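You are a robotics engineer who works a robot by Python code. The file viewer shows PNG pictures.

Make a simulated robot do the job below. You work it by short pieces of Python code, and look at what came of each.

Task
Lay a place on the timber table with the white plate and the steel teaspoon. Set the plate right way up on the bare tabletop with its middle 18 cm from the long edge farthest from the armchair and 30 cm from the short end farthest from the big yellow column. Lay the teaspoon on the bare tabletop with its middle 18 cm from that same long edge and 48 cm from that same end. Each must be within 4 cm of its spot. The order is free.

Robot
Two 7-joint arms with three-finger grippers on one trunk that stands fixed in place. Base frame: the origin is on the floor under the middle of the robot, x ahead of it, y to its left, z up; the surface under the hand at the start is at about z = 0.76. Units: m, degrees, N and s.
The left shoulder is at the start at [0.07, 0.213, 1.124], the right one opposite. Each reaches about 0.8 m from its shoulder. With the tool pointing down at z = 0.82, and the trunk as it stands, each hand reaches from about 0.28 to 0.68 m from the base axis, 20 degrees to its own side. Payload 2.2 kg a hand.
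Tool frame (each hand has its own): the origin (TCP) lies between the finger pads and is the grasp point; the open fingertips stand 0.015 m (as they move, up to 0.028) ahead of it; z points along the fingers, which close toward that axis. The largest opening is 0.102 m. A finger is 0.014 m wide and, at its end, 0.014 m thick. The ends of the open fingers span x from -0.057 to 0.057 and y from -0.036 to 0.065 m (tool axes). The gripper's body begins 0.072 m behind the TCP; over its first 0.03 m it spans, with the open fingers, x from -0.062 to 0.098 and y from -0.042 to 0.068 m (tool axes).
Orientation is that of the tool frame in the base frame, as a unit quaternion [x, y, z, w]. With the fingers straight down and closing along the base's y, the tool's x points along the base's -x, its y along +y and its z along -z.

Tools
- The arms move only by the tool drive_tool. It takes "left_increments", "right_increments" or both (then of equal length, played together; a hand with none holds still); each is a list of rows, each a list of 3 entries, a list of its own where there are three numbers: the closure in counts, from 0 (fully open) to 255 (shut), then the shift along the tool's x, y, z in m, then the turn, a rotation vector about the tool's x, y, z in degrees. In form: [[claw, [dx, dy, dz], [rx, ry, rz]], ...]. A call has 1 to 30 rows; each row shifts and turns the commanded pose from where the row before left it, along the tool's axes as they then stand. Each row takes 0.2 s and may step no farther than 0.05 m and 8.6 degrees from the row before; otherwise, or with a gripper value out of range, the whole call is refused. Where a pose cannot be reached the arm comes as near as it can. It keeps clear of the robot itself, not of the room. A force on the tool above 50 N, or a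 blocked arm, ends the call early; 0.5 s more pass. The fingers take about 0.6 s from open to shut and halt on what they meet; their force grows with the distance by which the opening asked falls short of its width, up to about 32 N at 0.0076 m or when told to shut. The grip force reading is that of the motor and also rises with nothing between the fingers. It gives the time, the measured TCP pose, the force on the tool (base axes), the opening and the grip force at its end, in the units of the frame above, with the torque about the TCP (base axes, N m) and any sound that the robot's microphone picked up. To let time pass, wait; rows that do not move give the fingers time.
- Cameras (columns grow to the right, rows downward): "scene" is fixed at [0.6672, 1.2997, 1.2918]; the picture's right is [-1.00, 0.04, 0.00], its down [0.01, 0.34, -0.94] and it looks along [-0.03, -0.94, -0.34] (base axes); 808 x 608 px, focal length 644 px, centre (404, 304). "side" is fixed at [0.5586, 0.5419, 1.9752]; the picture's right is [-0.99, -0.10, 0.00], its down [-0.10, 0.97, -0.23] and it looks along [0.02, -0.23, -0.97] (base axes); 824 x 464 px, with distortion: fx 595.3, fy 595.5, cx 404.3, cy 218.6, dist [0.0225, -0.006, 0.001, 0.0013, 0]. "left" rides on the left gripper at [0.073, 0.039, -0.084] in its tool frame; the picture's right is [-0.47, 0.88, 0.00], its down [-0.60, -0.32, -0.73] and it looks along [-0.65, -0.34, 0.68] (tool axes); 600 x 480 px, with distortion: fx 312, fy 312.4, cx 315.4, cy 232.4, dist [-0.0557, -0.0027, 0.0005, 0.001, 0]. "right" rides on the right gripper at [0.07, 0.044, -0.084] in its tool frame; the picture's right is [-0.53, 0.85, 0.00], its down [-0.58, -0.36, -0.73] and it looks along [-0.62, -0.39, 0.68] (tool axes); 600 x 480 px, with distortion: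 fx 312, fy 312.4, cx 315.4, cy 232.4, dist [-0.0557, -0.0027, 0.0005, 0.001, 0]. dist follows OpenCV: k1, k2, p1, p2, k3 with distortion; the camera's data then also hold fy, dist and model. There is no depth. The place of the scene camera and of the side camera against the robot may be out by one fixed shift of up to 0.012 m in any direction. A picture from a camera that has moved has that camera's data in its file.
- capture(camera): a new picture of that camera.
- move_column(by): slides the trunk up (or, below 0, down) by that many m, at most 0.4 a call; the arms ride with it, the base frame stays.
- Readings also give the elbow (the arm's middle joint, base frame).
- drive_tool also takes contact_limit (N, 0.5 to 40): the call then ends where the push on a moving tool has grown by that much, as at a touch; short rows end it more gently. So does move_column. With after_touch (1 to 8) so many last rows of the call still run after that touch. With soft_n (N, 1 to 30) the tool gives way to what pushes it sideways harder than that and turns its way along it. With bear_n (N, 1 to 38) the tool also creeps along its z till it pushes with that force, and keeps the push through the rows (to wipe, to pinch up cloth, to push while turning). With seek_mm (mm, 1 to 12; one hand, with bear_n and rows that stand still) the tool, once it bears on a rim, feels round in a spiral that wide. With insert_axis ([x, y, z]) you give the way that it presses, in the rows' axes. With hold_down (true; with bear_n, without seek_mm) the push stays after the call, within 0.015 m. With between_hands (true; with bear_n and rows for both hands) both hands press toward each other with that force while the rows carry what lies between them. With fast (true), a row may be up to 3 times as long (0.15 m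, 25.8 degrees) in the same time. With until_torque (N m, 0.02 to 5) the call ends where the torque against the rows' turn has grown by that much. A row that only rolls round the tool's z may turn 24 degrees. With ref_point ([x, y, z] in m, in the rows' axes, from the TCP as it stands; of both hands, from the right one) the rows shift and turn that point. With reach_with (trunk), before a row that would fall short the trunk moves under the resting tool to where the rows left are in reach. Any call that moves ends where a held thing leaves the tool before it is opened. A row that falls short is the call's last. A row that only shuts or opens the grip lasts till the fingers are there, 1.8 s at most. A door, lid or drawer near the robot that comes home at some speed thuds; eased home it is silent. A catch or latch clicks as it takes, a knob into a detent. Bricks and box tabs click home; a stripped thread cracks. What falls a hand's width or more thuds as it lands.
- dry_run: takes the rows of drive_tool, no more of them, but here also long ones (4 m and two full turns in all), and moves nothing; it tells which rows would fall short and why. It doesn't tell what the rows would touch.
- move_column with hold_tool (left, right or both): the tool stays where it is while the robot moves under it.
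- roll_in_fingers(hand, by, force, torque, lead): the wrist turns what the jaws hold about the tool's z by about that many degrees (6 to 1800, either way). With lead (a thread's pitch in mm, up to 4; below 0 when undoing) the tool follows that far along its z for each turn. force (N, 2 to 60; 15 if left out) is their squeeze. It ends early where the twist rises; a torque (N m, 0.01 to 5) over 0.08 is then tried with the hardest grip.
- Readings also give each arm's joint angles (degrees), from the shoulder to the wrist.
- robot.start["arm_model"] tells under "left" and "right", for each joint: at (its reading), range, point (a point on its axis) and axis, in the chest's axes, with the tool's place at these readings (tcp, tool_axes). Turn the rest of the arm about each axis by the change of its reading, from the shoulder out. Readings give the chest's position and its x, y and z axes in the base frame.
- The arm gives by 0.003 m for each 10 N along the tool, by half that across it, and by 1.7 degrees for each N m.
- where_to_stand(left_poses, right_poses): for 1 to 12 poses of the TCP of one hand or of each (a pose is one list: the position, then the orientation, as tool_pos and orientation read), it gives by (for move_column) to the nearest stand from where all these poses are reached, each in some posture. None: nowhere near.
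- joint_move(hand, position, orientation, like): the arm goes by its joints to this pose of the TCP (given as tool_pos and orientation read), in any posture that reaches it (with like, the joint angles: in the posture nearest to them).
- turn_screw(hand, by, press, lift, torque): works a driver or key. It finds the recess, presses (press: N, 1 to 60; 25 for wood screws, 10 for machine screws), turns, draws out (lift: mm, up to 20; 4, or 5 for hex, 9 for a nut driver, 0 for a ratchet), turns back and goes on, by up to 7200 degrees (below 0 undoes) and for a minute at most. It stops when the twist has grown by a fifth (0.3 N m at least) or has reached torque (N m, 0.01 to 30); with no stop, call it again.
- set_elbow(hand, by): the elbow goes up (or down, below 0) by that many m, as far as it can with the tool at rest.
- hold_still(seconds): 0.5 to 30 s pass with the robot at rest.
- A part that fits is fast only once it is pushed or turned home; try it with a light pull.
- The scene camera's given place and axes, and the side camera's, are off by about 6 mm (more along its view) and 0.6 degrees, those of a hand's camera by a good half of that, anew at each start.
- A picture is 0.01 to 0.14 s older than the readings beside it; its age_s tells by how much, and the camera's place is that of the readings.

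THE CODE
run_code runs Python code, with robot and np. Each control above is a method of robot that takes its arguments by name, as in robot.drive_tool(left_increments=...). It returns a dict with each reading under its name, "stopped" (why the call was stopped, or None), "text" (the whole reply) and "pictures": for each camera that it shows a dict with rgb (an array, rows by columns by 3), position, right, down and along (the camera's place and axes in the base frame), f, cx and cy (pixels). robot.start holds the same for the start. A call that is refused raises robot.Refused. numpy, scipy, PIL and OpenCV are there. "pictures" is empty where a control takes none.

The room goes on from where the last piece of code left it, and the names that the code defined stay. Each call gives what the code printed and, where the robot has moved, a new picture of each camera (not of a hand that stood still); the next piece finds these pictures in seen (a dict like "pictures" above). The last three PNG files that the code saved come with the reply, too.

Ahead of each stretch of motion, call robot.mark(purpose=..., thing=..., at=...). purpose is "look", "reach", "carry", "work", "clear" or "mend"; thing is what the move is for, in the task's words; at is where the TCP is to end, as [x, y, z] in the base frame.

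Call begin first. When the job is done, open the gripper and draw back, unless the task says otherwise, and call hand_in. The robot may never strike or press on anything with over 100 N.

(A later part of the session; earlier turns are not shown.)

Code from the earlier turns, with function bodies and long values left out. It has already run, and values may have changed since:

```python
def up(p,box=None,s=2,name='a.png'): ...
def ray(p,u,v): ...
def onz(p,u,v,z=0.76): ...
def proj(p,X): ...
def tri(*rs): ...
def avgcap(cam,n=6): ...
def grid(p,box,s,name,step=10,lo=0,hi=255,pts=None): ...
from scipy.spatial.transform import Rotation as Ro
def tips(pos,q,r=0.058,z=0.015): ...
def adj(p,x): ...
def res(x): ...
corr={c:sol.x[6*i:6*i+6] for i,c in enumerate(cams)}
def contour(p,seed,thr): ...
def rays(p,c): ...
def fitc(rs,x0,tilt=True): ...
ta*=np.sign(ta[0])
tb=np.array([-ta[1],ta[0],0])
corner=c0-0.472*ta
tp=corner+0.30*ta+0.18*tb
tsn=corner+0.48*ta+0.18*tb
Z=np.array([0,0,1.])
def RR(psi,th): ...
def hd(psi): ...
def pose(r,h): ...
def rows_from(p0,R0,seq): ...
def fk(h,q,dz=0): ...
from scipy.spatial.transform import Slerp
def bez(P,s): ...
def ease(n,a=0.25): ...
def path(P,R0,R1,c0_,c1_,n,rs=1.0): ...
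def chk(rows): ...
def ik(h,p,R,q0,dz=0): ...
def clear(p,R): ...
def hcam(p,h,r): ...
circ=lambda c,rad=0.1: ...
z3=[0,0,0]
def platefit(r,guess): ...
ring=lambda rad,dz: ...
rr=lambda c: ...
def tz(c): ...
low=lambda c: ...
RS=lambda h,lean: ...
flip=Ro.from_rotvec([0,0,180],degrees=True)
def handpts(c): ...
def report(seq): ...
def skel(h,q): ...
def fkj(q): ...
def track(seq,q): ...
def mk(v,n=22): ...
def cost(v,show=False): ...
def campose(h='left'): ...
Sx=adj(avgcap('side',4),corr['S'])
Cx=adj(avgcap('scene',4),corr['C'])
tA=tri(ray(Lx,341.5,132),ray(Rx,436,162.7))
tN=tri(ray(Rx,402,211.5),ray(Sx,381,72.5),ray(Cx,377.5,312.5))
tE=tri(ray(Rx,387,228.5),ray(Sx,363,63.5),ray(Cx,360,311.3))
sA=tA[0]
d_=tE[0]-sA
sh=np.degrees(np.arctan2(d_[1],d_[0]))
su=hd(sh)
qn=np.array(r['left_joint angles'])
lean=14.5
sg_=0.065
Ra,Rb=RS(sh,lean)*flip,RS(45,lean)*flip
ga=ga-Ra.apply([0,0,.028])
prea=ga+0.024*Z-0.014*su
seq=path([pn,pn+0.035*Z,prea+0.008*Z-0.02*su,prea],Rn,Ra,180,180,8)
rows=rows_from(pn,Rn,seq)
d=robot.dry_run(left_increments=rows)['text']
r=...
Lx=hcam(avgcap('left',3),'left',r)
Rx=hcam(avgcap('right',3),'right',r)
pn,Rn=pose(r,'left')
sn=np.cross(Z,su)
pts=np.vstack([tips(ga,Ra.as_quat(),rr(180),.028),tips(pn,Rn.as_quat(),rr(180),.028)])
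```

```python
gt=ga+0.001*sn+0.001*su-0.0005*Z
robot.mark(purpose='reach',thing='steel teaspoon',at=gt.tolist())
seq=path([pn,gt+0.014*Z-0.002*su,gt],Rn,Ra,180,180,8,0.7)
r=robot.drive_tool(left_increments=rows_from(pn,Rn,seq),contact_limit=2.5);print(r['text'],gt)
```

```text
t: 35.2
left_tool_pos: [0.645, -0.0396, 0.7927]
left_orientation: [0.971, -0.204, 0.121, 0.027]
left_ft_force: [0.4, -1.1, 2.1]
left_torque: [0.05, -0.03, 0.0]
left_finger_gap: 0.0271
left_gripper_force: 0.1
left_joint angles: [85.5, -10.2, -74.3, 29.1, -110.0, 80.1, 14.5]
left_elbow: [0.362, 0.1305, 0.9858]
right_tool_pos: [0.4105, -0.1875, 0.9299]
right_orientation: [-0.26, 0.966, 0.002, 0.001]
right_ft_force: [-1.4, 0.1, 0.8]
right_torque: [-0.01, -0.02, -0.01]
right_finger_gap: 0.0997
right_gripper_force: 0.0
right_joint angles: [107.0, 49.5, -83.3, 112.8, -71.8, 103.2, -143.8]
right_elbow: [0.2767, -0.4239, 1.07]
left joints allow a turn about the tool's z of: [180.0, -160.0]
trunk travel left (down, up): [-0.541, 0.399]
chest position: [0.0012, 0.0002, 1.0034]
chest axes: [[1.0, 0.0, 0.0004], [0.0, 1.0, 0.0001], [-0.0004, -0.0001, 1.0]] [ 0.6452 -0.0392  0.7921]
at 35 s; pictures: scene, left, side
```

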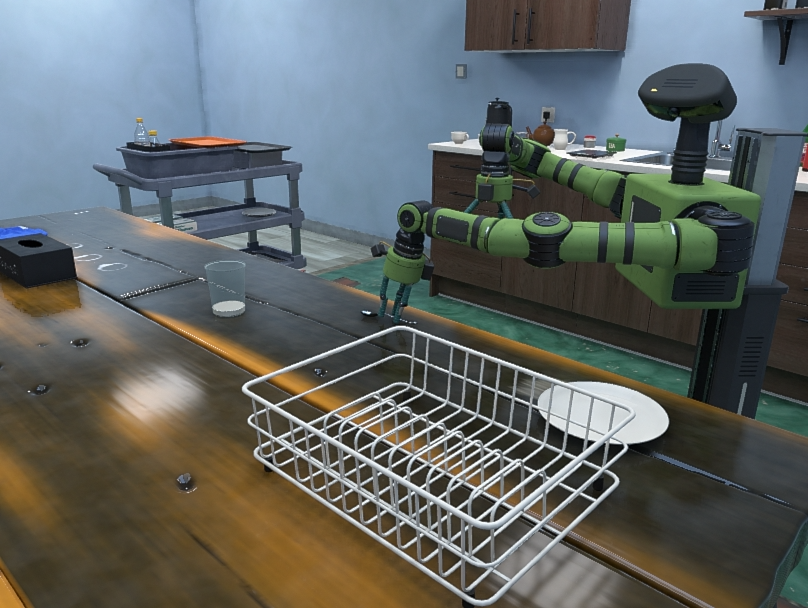

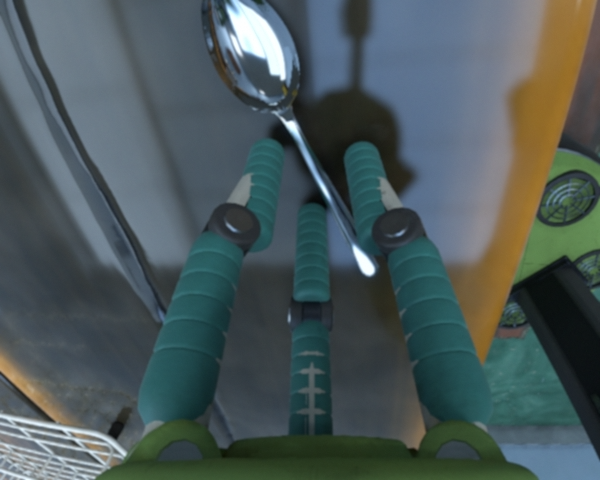

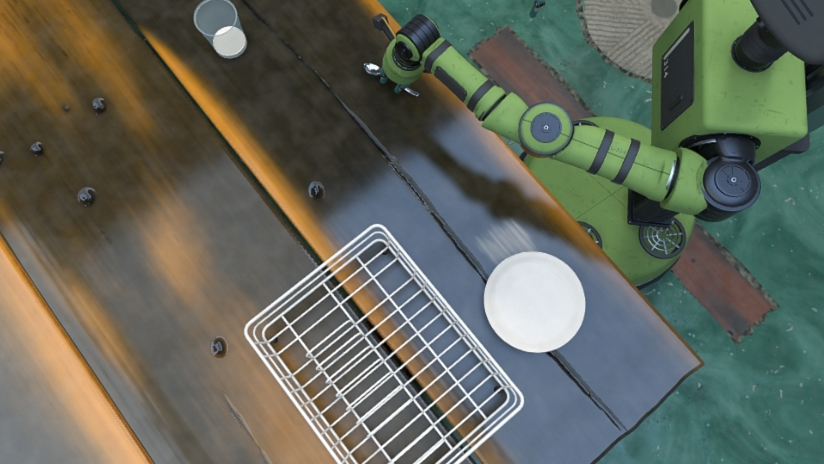

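```python
dn=lambda d:Ra.inv().apply([0,0,-d]).tolist()
r=robot.drive_tool(left_increments=[[198,z3,z3],[214,dn(.001),z3],[232,dn(.001),z3],[255,z3,z3],[255,z3,z3]]);print(r['text'])
grid(avgcap('right',2),(385,205,495,315),8,'b.png')
```

```text
t: 37.0
left_tool_pos: [0.6442, -0.0384, 0.7904]
left_orientation: [0.97, -0.208, 0.126, 0.027]
left_ft_force: [0.1, -0.2, 2.6]
left_mean force: [0.49, -0.32, 1.58]
left_torque: [-0.01, 0.03, 0.03]
left_finger_gap: 0.0083
left_gripper_force: 32.0
left_joint angles: [85.0, -9.3, -74.6, 31.2, -110.3, 79.8, 15.2]
left_elbow: [0.3639, 0.1385, 0.9838]
right_tool_pos: [0.4104, -0.1875, 0.9298]
right_orientation: [-0.26, 0.966, 0.002, 0.001]
right_ft_force: [0.0, 0.9, -0.3]
right_mean force: [-0.06, -0.06, 0.23]
right_torque: [-0.01, 0.01, 0.01]
right_finger_gap: 0.0997
right_gripper_force: 0.1
right_joint angles: [107.0, 49.5, -83.3, 112.9, -71.7, 103.2, -143.8]
right_elbow: [0.2767, -0.4239, 1.07]
left joints allow a turn about the tool's z of: [180.0, -160.0]
trunk travel left (down, up): [-0.541, 0.399]
chest position: [0.0013, 0.0003, 1.0034]
chest axes: [[1.0, 0.0, 0.0003], [0.0, 1.0, 0.0], [-0.0003, 0.0, 1.0]]
at 37 s; pictures: scene, left, side, b.png
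```

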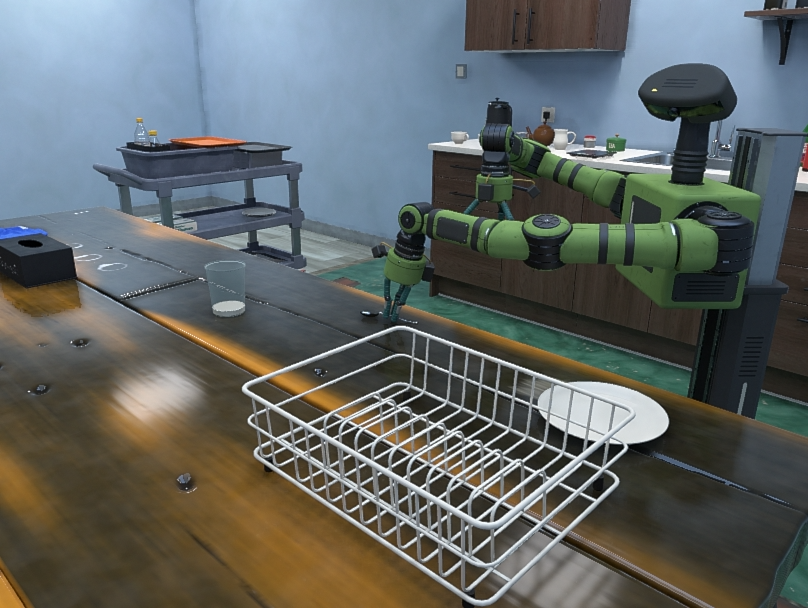

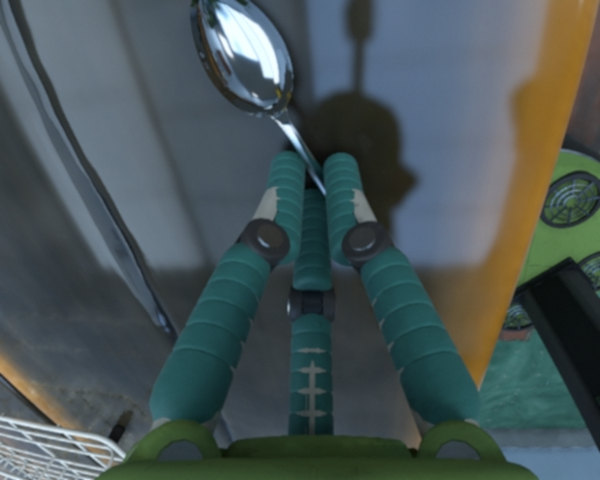

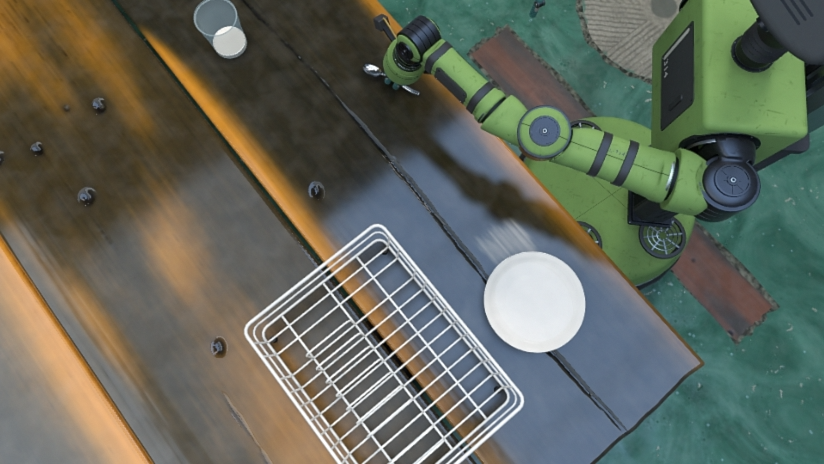

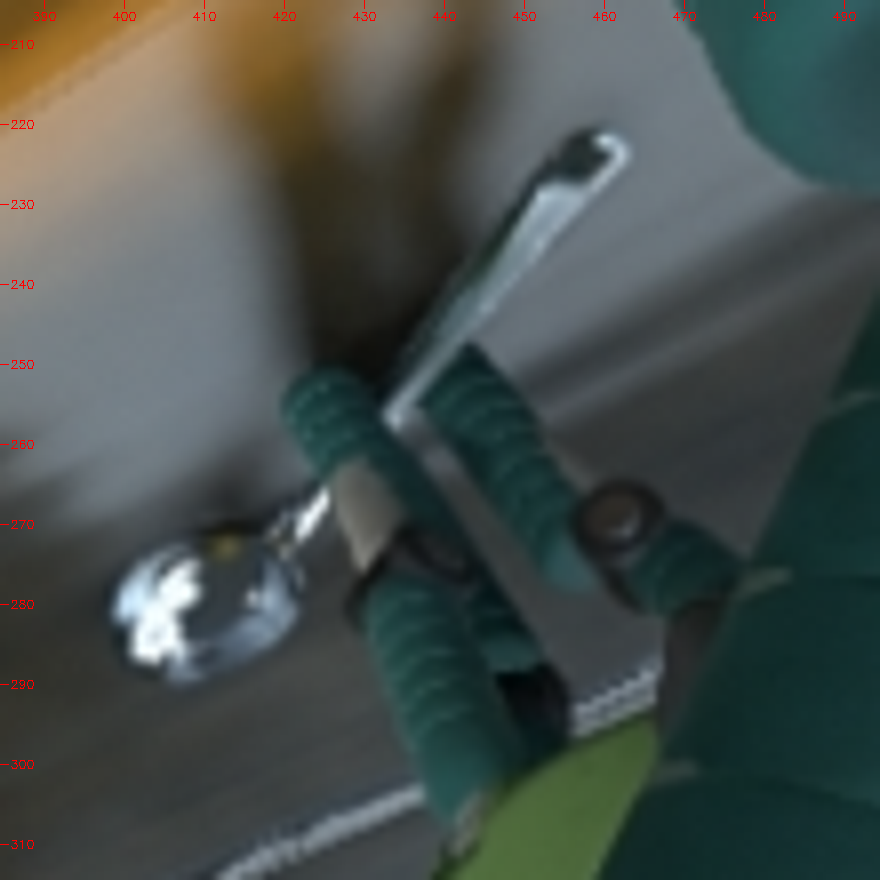

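```python
pn,Rn=pose(r,'left');qn=np.array(r['left_joint angles'])
mt=Rn.inv().apply(sA*[1,1,0]+0.071*su+0.769*Z-pn);print(mt)
Rb=Ro.from_rotvec([0,0,45-(-22)],degrees=True)*Rn
gb=tsn-Rb.apply(mt);gb[2]=pn[2];print(gb)
n=16
seq=path([pn,pn+0.05*Z-0.025*su+0.01*sn,gb+0.055*Z+0.03*ta,gb+0.012*Z],Rn,Rb,255,255,n,1)
sl=Slerp([0,1],Ro.concatenate([Rn,Rb]));us=np.clip((ease(n)-0.08)/0.8,0,1);us=0.5*us+0.5*us*us*(3-2*us)
seq=[(p,sl(u),c) for (p,R,c),u in zip(seq,us)]
rows=rows_from(pn,Rn,seq);print(chk(rows));report(seq[::3]+seq[-1:]);Q=track(seq,qn.copy());print(Q[[0,3,6,9,12,-1]].round(),fk('left',Q[-1],-.12)[2][3])
q=qn
for p,R,c in seq:q,e=ik('left',p,R,q,-.12)
print(q,e,fk('left',q,-.12)[2][3])
d=robot.dry_run(left_increments=rows_from(pn,Rn,seq+[(gb,Rb,255),(gb+0.13*Z-0.02*tb,Rb,0)]))['text'];print(d)
if 'every row' in d and fk('left',q,-.12)[2][3][2]>0.93 and chk(rows)[1]<8.6:
    robot.mark(purpose='carry',thing='steel teaspoon',at=gb.tolist())
    r=robot.drive_tool(left_increments=rows);print(r['text'])
```

```text
[0.0073 0.0042 0.0241]
[0.4304 0.2687 0.7904]
(np.float64(0.04297287288622301), np.float64(8.689668330439812))
[ 0.6436 -0.0377  0.7919] minz 0.765 plate 0.399 rack 0.288
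[ 0.6233 -0.0104  0.8116] minz 0.785 plate 0.371 rack 0.268
[0.5622 0.0789 0.8292] minz 0.803 plate 0.279 rack 0.202
[0.4911 0.184  0.8295] minz 0.803 plate 0.179 rack 0.127
[0.4401 0.2567 0.8132] minz 0.787 plate 0.089 rack 0.097
[0.4304 0.2687 0.8024] minz 0.776 plate 0.073 rack 0.093
[0.4304 0.2687 0.8024] minz 0.776 plate 0.073 rack 0.093
[[  74.  -15.  -77.   18. -113.   66.    9.]
 [  74.    1.  -79.   48. -116.   74.   28.]
 [  71.   23.  -79.   85. -121.   85.   63.]
 [  66.   42.  -76.  108. -123.   93.   90.]
 [  60.   56.  -75.  118. -124.   92.  103.]
 [  58.   59.  -75.  120. -125.   90.  103.]] [0.226  0.4569 0.9146]
[  71.0521   59.8731  -66.602   124.5456 -108.7005  104.4187  101.9015] 0.00040451794923070377 [0.2379 0.4609 0.958 ]
every row is in reach
at 37 s; pictures: scene, side
```

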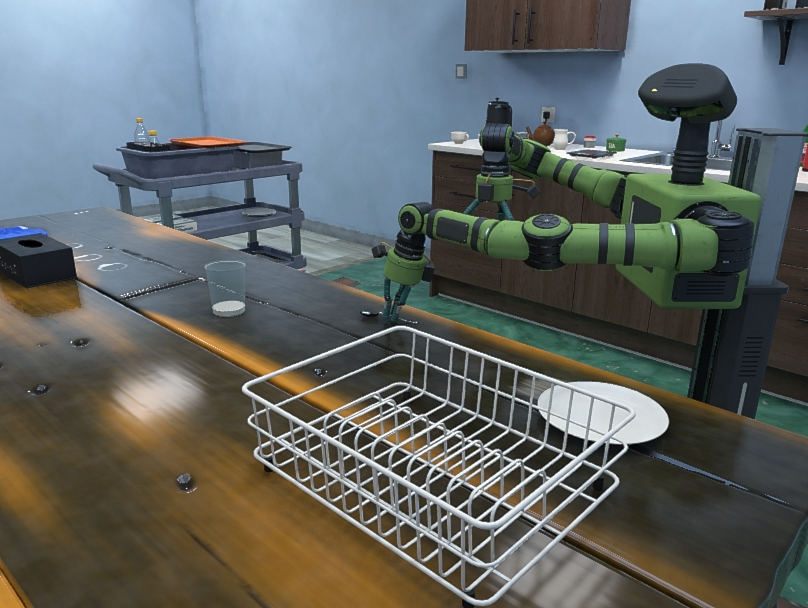

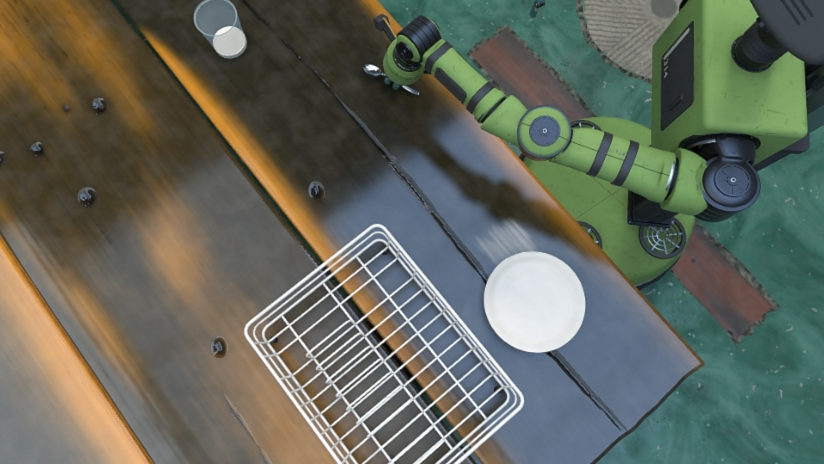

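```python
n=18
seq=path([pn,pn+0.05*Z-0.025*su+0.01*sn,gb+0.055*Z+0.03*ta,gb+0.012*Z],Rn,Rb,255,255,n,1)
us=np.clip((ease(n)-0.08)/0.8,0,1);us=0.5*us+0.5*us*us*(3-2*us)
seq=[(p,sl(u),c) for (p,R,c),u in zip(seq,us)]
rows=rows_from(pn,Rn,seq);print(chk(rows))
robot.mark(purpose='carry',thing='steel teaspoon',at=gb.tolist())
r=robot.drive_tool(left_increments=rows);print(r['text'])
```

```text
(np.float64(0.03825807403530805), np.float64(7.732892200756998))
t: 41.0
left_tool_pos: [0.4304, 0.2669, 0.8036]
left_orientation: [0.923, 0.362, 0.12, -0.048]
left_ft_force: [1.0, 0.1, 0.6]
left_torque: [0.0, -0.01, -0.01]
left_finger_gap: 0.0083
left_gripper_force: 32.0
left_joint angles: [78.5, 60.8, -75.3, 124.6, -106.5, 100.8, 103.4]
left_elbow: [0.2403, 0.4645, 0.9771]
right_tool_pos: [0.4105, -0.1876, 0.9298]
right_orientation: [-0.26, 0.966, 0.001, 0.002]
right_ft_force: [-0.1, 0.5, -0.1]
right_torque: [0.01, 0.03, 0.0]
right_finger_gap: 0.0997
right_gripper_force: 0.0
right_joint angles: [106.9, 49.6, -83.4, 113.1, -71.9, 103.0, -143.8]
right_elbow: [0.2804, -0.4241, 1.0724]
left joints allow a turn about the tool's z of: [270.0, -70.0]
trunk travel left (down, up): [-0.541, 0.399]
chest position: [0.0001, 0.0005, 1.0038]
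chest axes: [[1.0, 0.0, 0.0], [0.0, 1.0, 0.0], [0.0, 0.0, 1.0]]
at 41 s; pictures: scene, left, side
```

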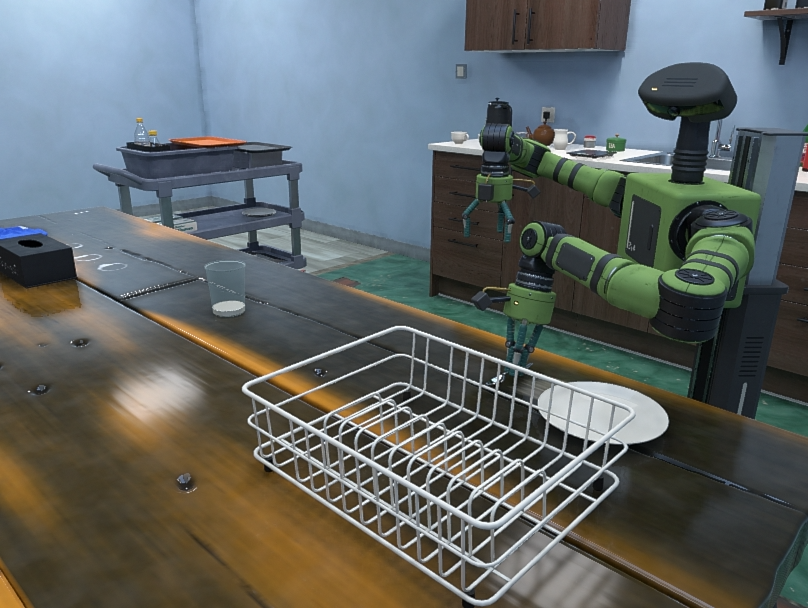

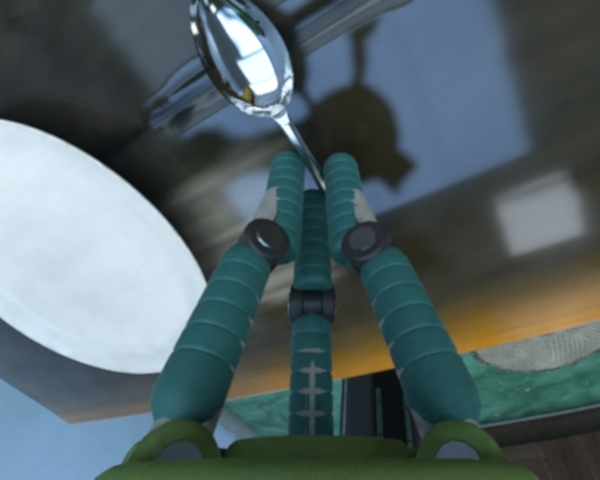

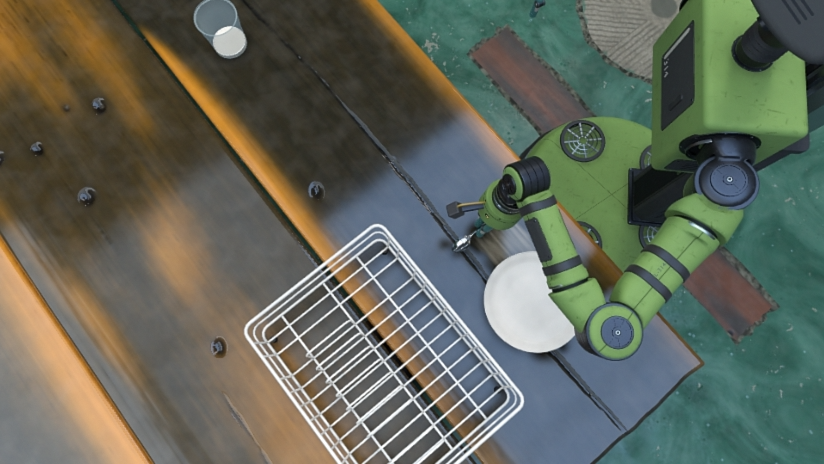

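```python
p1,R1=pose(r,'left');tg=gb+0.002*tb
hs=[.009,.0055,.003,.0015,.0005,0]
seq=[(np.r_[p1[:2]+(tg[:2]-p1[:2])*min(1,(i+1)/3),gb[2]+h],R1,255) for i,h in enumerate(hs)]
r=robot.drive_tool(left_increments=rows_from(p1,R1,seq),contact_limit=2.5);print(r['text'])
```

```text
t: 42.8
left_tool_pos: [0.4311, 0.2702, 0.7911]
left_orientation: [0.923, 0.362, 0.12, -0.048]
left_ft_force: [-0.1, -0.5, 0.2]
left_torque: [0.02, -0.02, 0.01]
left_finger_gap: 0.0083
left_gripper_force: 31.9
left_joint angles: [76.8, 61.4, -76.1, 124.4, -108.4, 99.1, 103.0]
left_elbow: [0.2335, 0.4662, 0.9731]
right_tool_pos: [0.4105, -0.1876, 0.9297]
right_orientation: [-0.26, 0.966, 0.001, 0.002]
right_ft_force: [0.3, 0.1, 0.3]
right_torque: [0.0, 0.01, -0.02]
right_finger_gap: 0.0997
right_gripper_force: 0.1
right_joint angles: [106.9, 49.6, -83.4, 113.1, -71.9, 103.0, -143.8]
right_elbow: [0.2804, -0.4241, 1.0724]
left joints allow a turn about the tool's z of: [280.0, -70.0]
trunk travel left (down, up): [-0.542, 0.398]
chest position: [0.0001, 0.0005, 1.0038]
chest axes: [[1.0, 0.0, 0.0], [0.0, 1.0, 0.0], [0.0, 0.0, 1.0]]
stopped in row 6 (left hand): the force on the tool changed by as much as was asked; the commanded pose now lies on the row's line, as far along as the tool got
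at 43 s; pictures: scene, left, side
```

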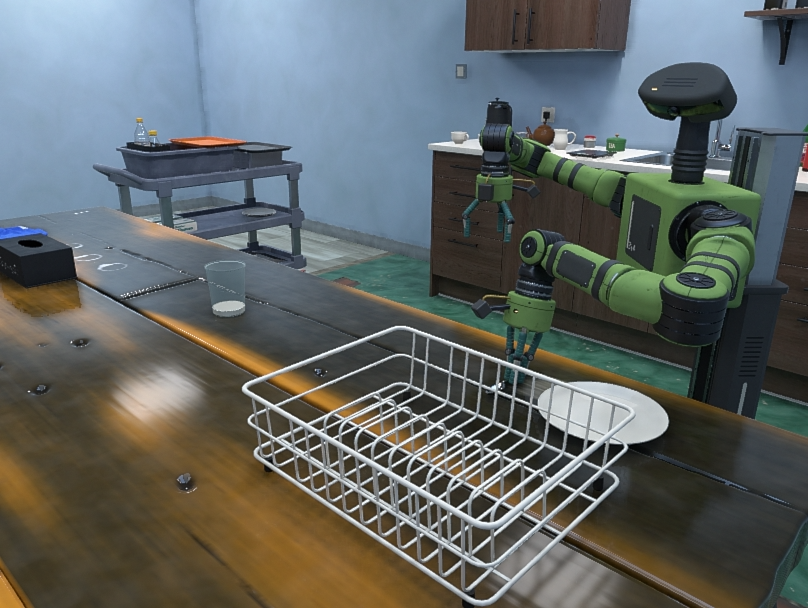

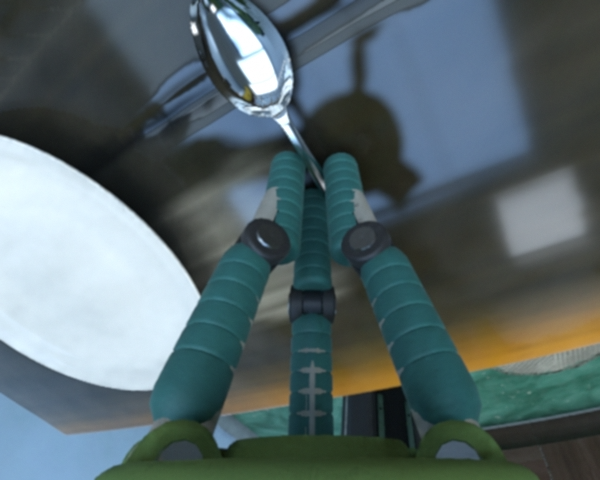

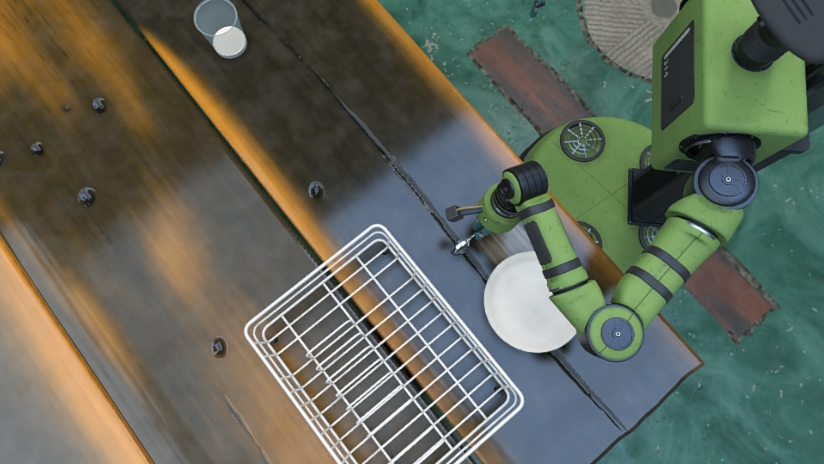

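```python
p1,R1=pose(r,'left');end=p1+0.135*Z+np.array([0.0,-0.05,0])
seq=[(p1,R1,226),(p1+.0007*Z,R1,208),(p1+.002*Z,R1,190)]
s2=path([p1+.002*Z,p1+0.08*Z,end],R1,Ro.from_rotvec([0,0,-15],degrees=True)*R1,0,0,8)
seq+=[(p,R,c) for (p,R,_),c in zip(s2,[178,160,120,70,20,0,0,0])]
rows=rows_from(p1,R1,seq);d=robot.dry_run(left_increments=rows)['text'];print(d);report(seq)
if 'every row' in d:
    robot.mark(purpose='clear',thing='steel teaspoon',at=end.tolist())
    r=robot.drive_tool(left_increments=rows);print(r['text'])
    Sx=adj(avgcap('side',3),corr['S']);grid(Sx,(430,190,610,370),7,'a.png',pts=[tsn+.009*Z,tp+.02*Z])
```

```text
every row is in reach
[0.4311 0.2702 0.7911] minz 0.762 plate 0.069 rack 0.090
[0.4311 0.2702 0.7918] minz 0.761 plate 0.068 rack 0.090
[0.4311 0.2702 0.7931] minz 0.762 plate 0.066 rack 0.090
[0.4311 0.2701 0.7996] minz 0.768 plate 0.066 rack 0.091
[0.4311 0.2688 0.8185] minz 0.786 plate 0.065 rack 0.098
[0.4311 0.2646 0.8425] minz 0.809 plate 0.070 rack 0.112
[0.4311 0.2577 0.8653] minz 0.833 plate 0.084 rack 0.130
[0.4311 0.248  0.8869] minz 0.858 plate 0.103 rack 0.127
[0.4311 0.2355 0.9071] minz 0.880 plate 0.126 rack 0.134
[0.4311 0.2243 0.9215] minz 0.894 plate 0.143 rack 0.145
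[0.4311 0.2202 0.9261] minz 0.899 plate 0.148 rack 0.149
t: 45.7
left_tool_pos: [0.4309, 0.2221, 0.927]
left_orientation: [0.962, 0.24, 0.125, -0.033]
left_ft_force: [0.1, -0.7, 0.2]
left_torque: [0.02, -0.01, 0.0]
left_finger_gap: 0.1
left_gripper_force: 0.1
left_joint angles: [106.0, 53.2, -82.5, 120.2, -86.3, 104.2, 94.3]
left_elbow: [0.2646, 0.4373, 1.0637]
right_tool_pos: [0.4105, -0.1876, 0.9297]
right_orientation: [-0.26, 0.966, 0.0, 0.001]
right_ft_force: [-0.8, 1.3, 0.5]
right_torque: [0.0, -0.03, 0.03]
right_finger_gap: 0.0997
right_gripper_force: 0.1
right_joint angles: [106.9, 49.6, -83.4, 113.1, -71.9, 103.0, -143.8]
right_elbow: [0.2804, -0.4241, 1.0724]
left joints allow a turn about the tool's z of: [260.0, -70.0]
trunk travel left (down, up): [-0.542, 0.398]
chest position: [0.0001, 0.0005, 1.0037]
chest axes: [[1.0, 0.0, 0.0], [0.0, 1.0, 0.0], [0.0, 0.0, 1.0]]
at 46 s; pictures: scene, left, side, a.png
```

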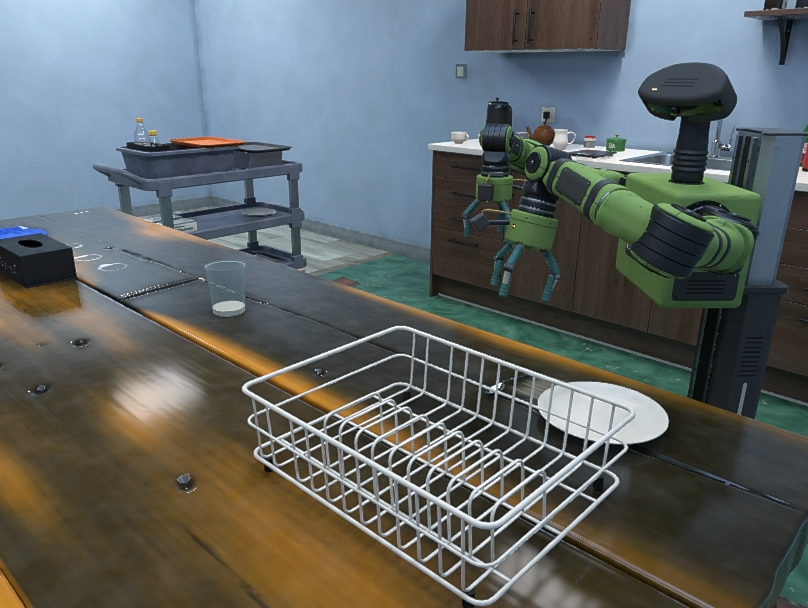

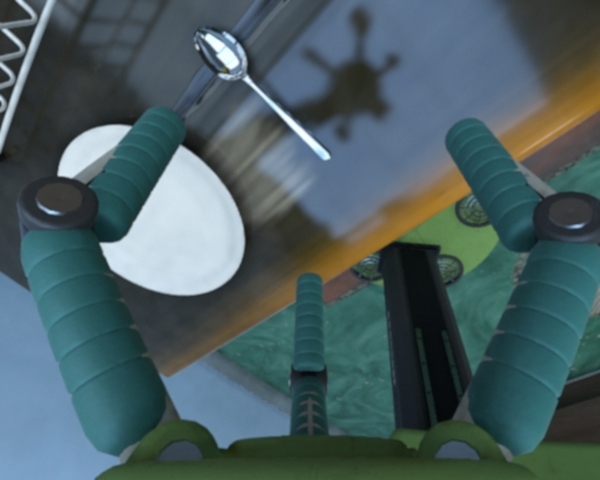

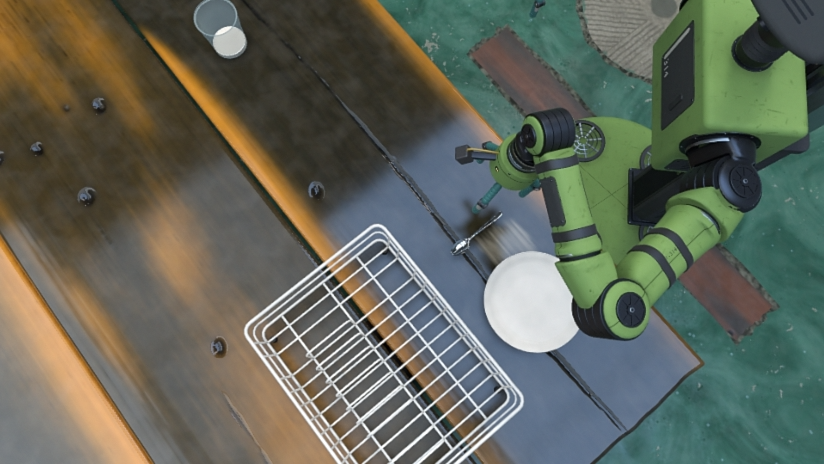

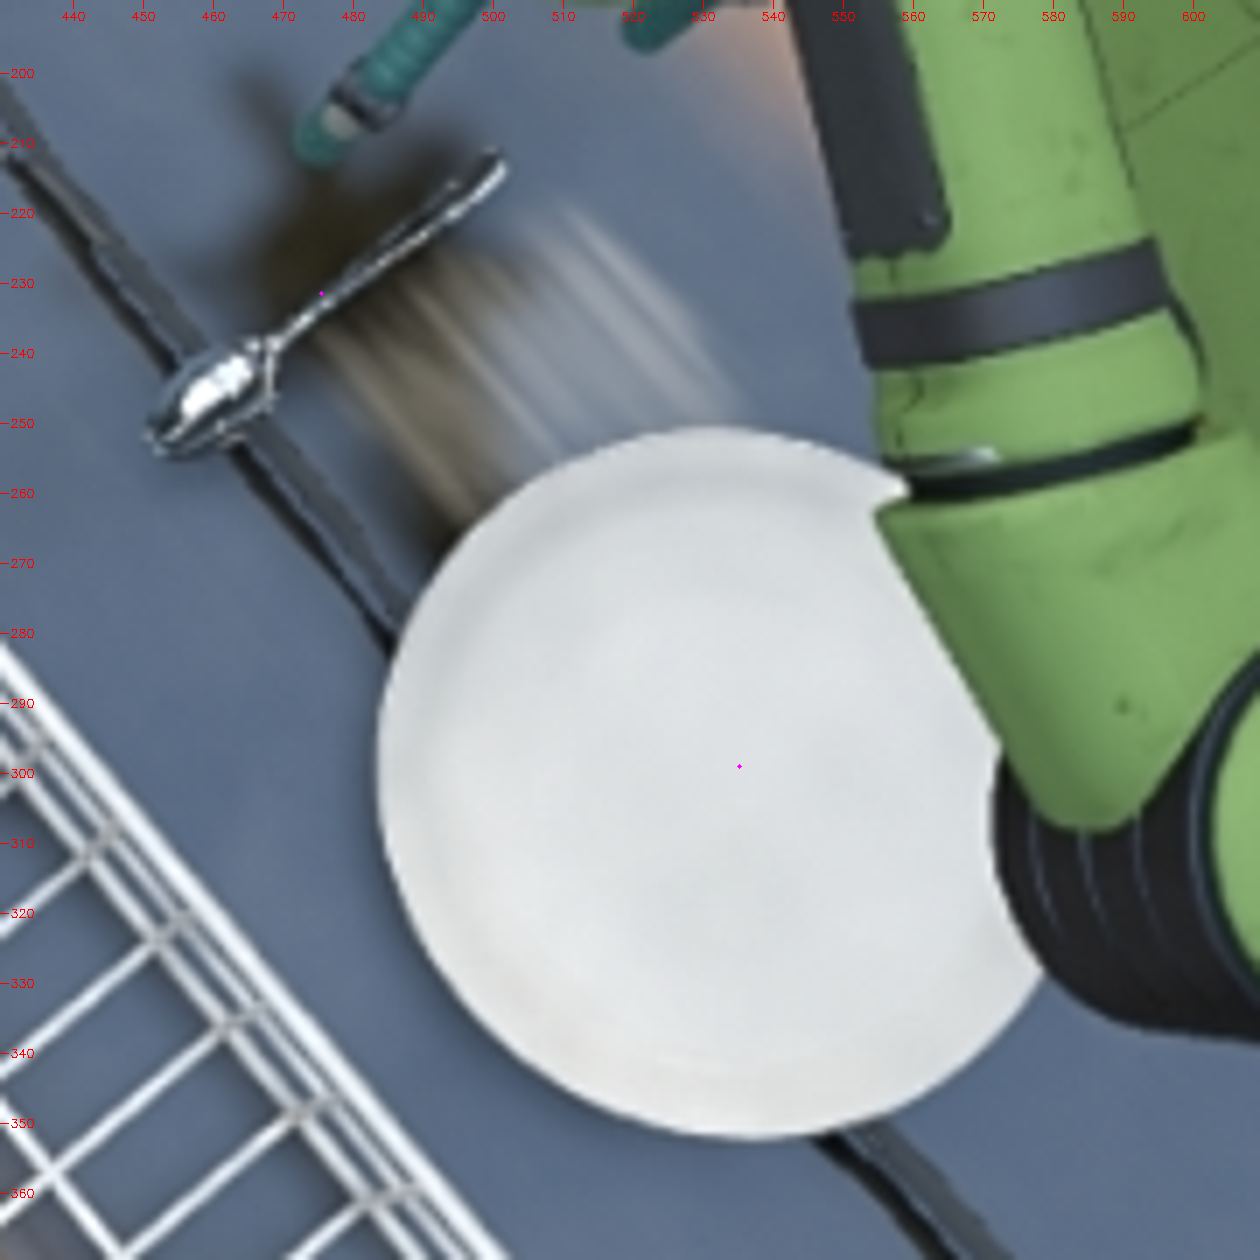

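```python
Lx=hcam(avgcap('left',2),'left',r)
tc=lambda X:(round(float((X-corner)@ta),4),round(float((X-corner)@tb),4))
print('spoon side',tc((onz(Sx,501.5,212,.762)+onz(Sx,451,253,.768))/2),'hand',tc((onz(Lx,329,159,.763)+onz(Lx,195,30,.769))/2))
print('corner by hand cam',tc(onz(Lx,166,377,.76)),'edge',tc(onz(Lx,380,250,.76)),'plate',tc(onz(Sx,534.5,301.5,.78)))
```

```text
spoon side (0.4774, 0.1794) hand (0.4759, 0.1809)
corner by hand cam (-0.0037, 0.0074) edge (0.4506, 0.0004) plate (0.2973, 0.1849)
at 46 s; pictures: none, as the robot has not moved
```

Request:
hand_in()

```text
Handed in.
```

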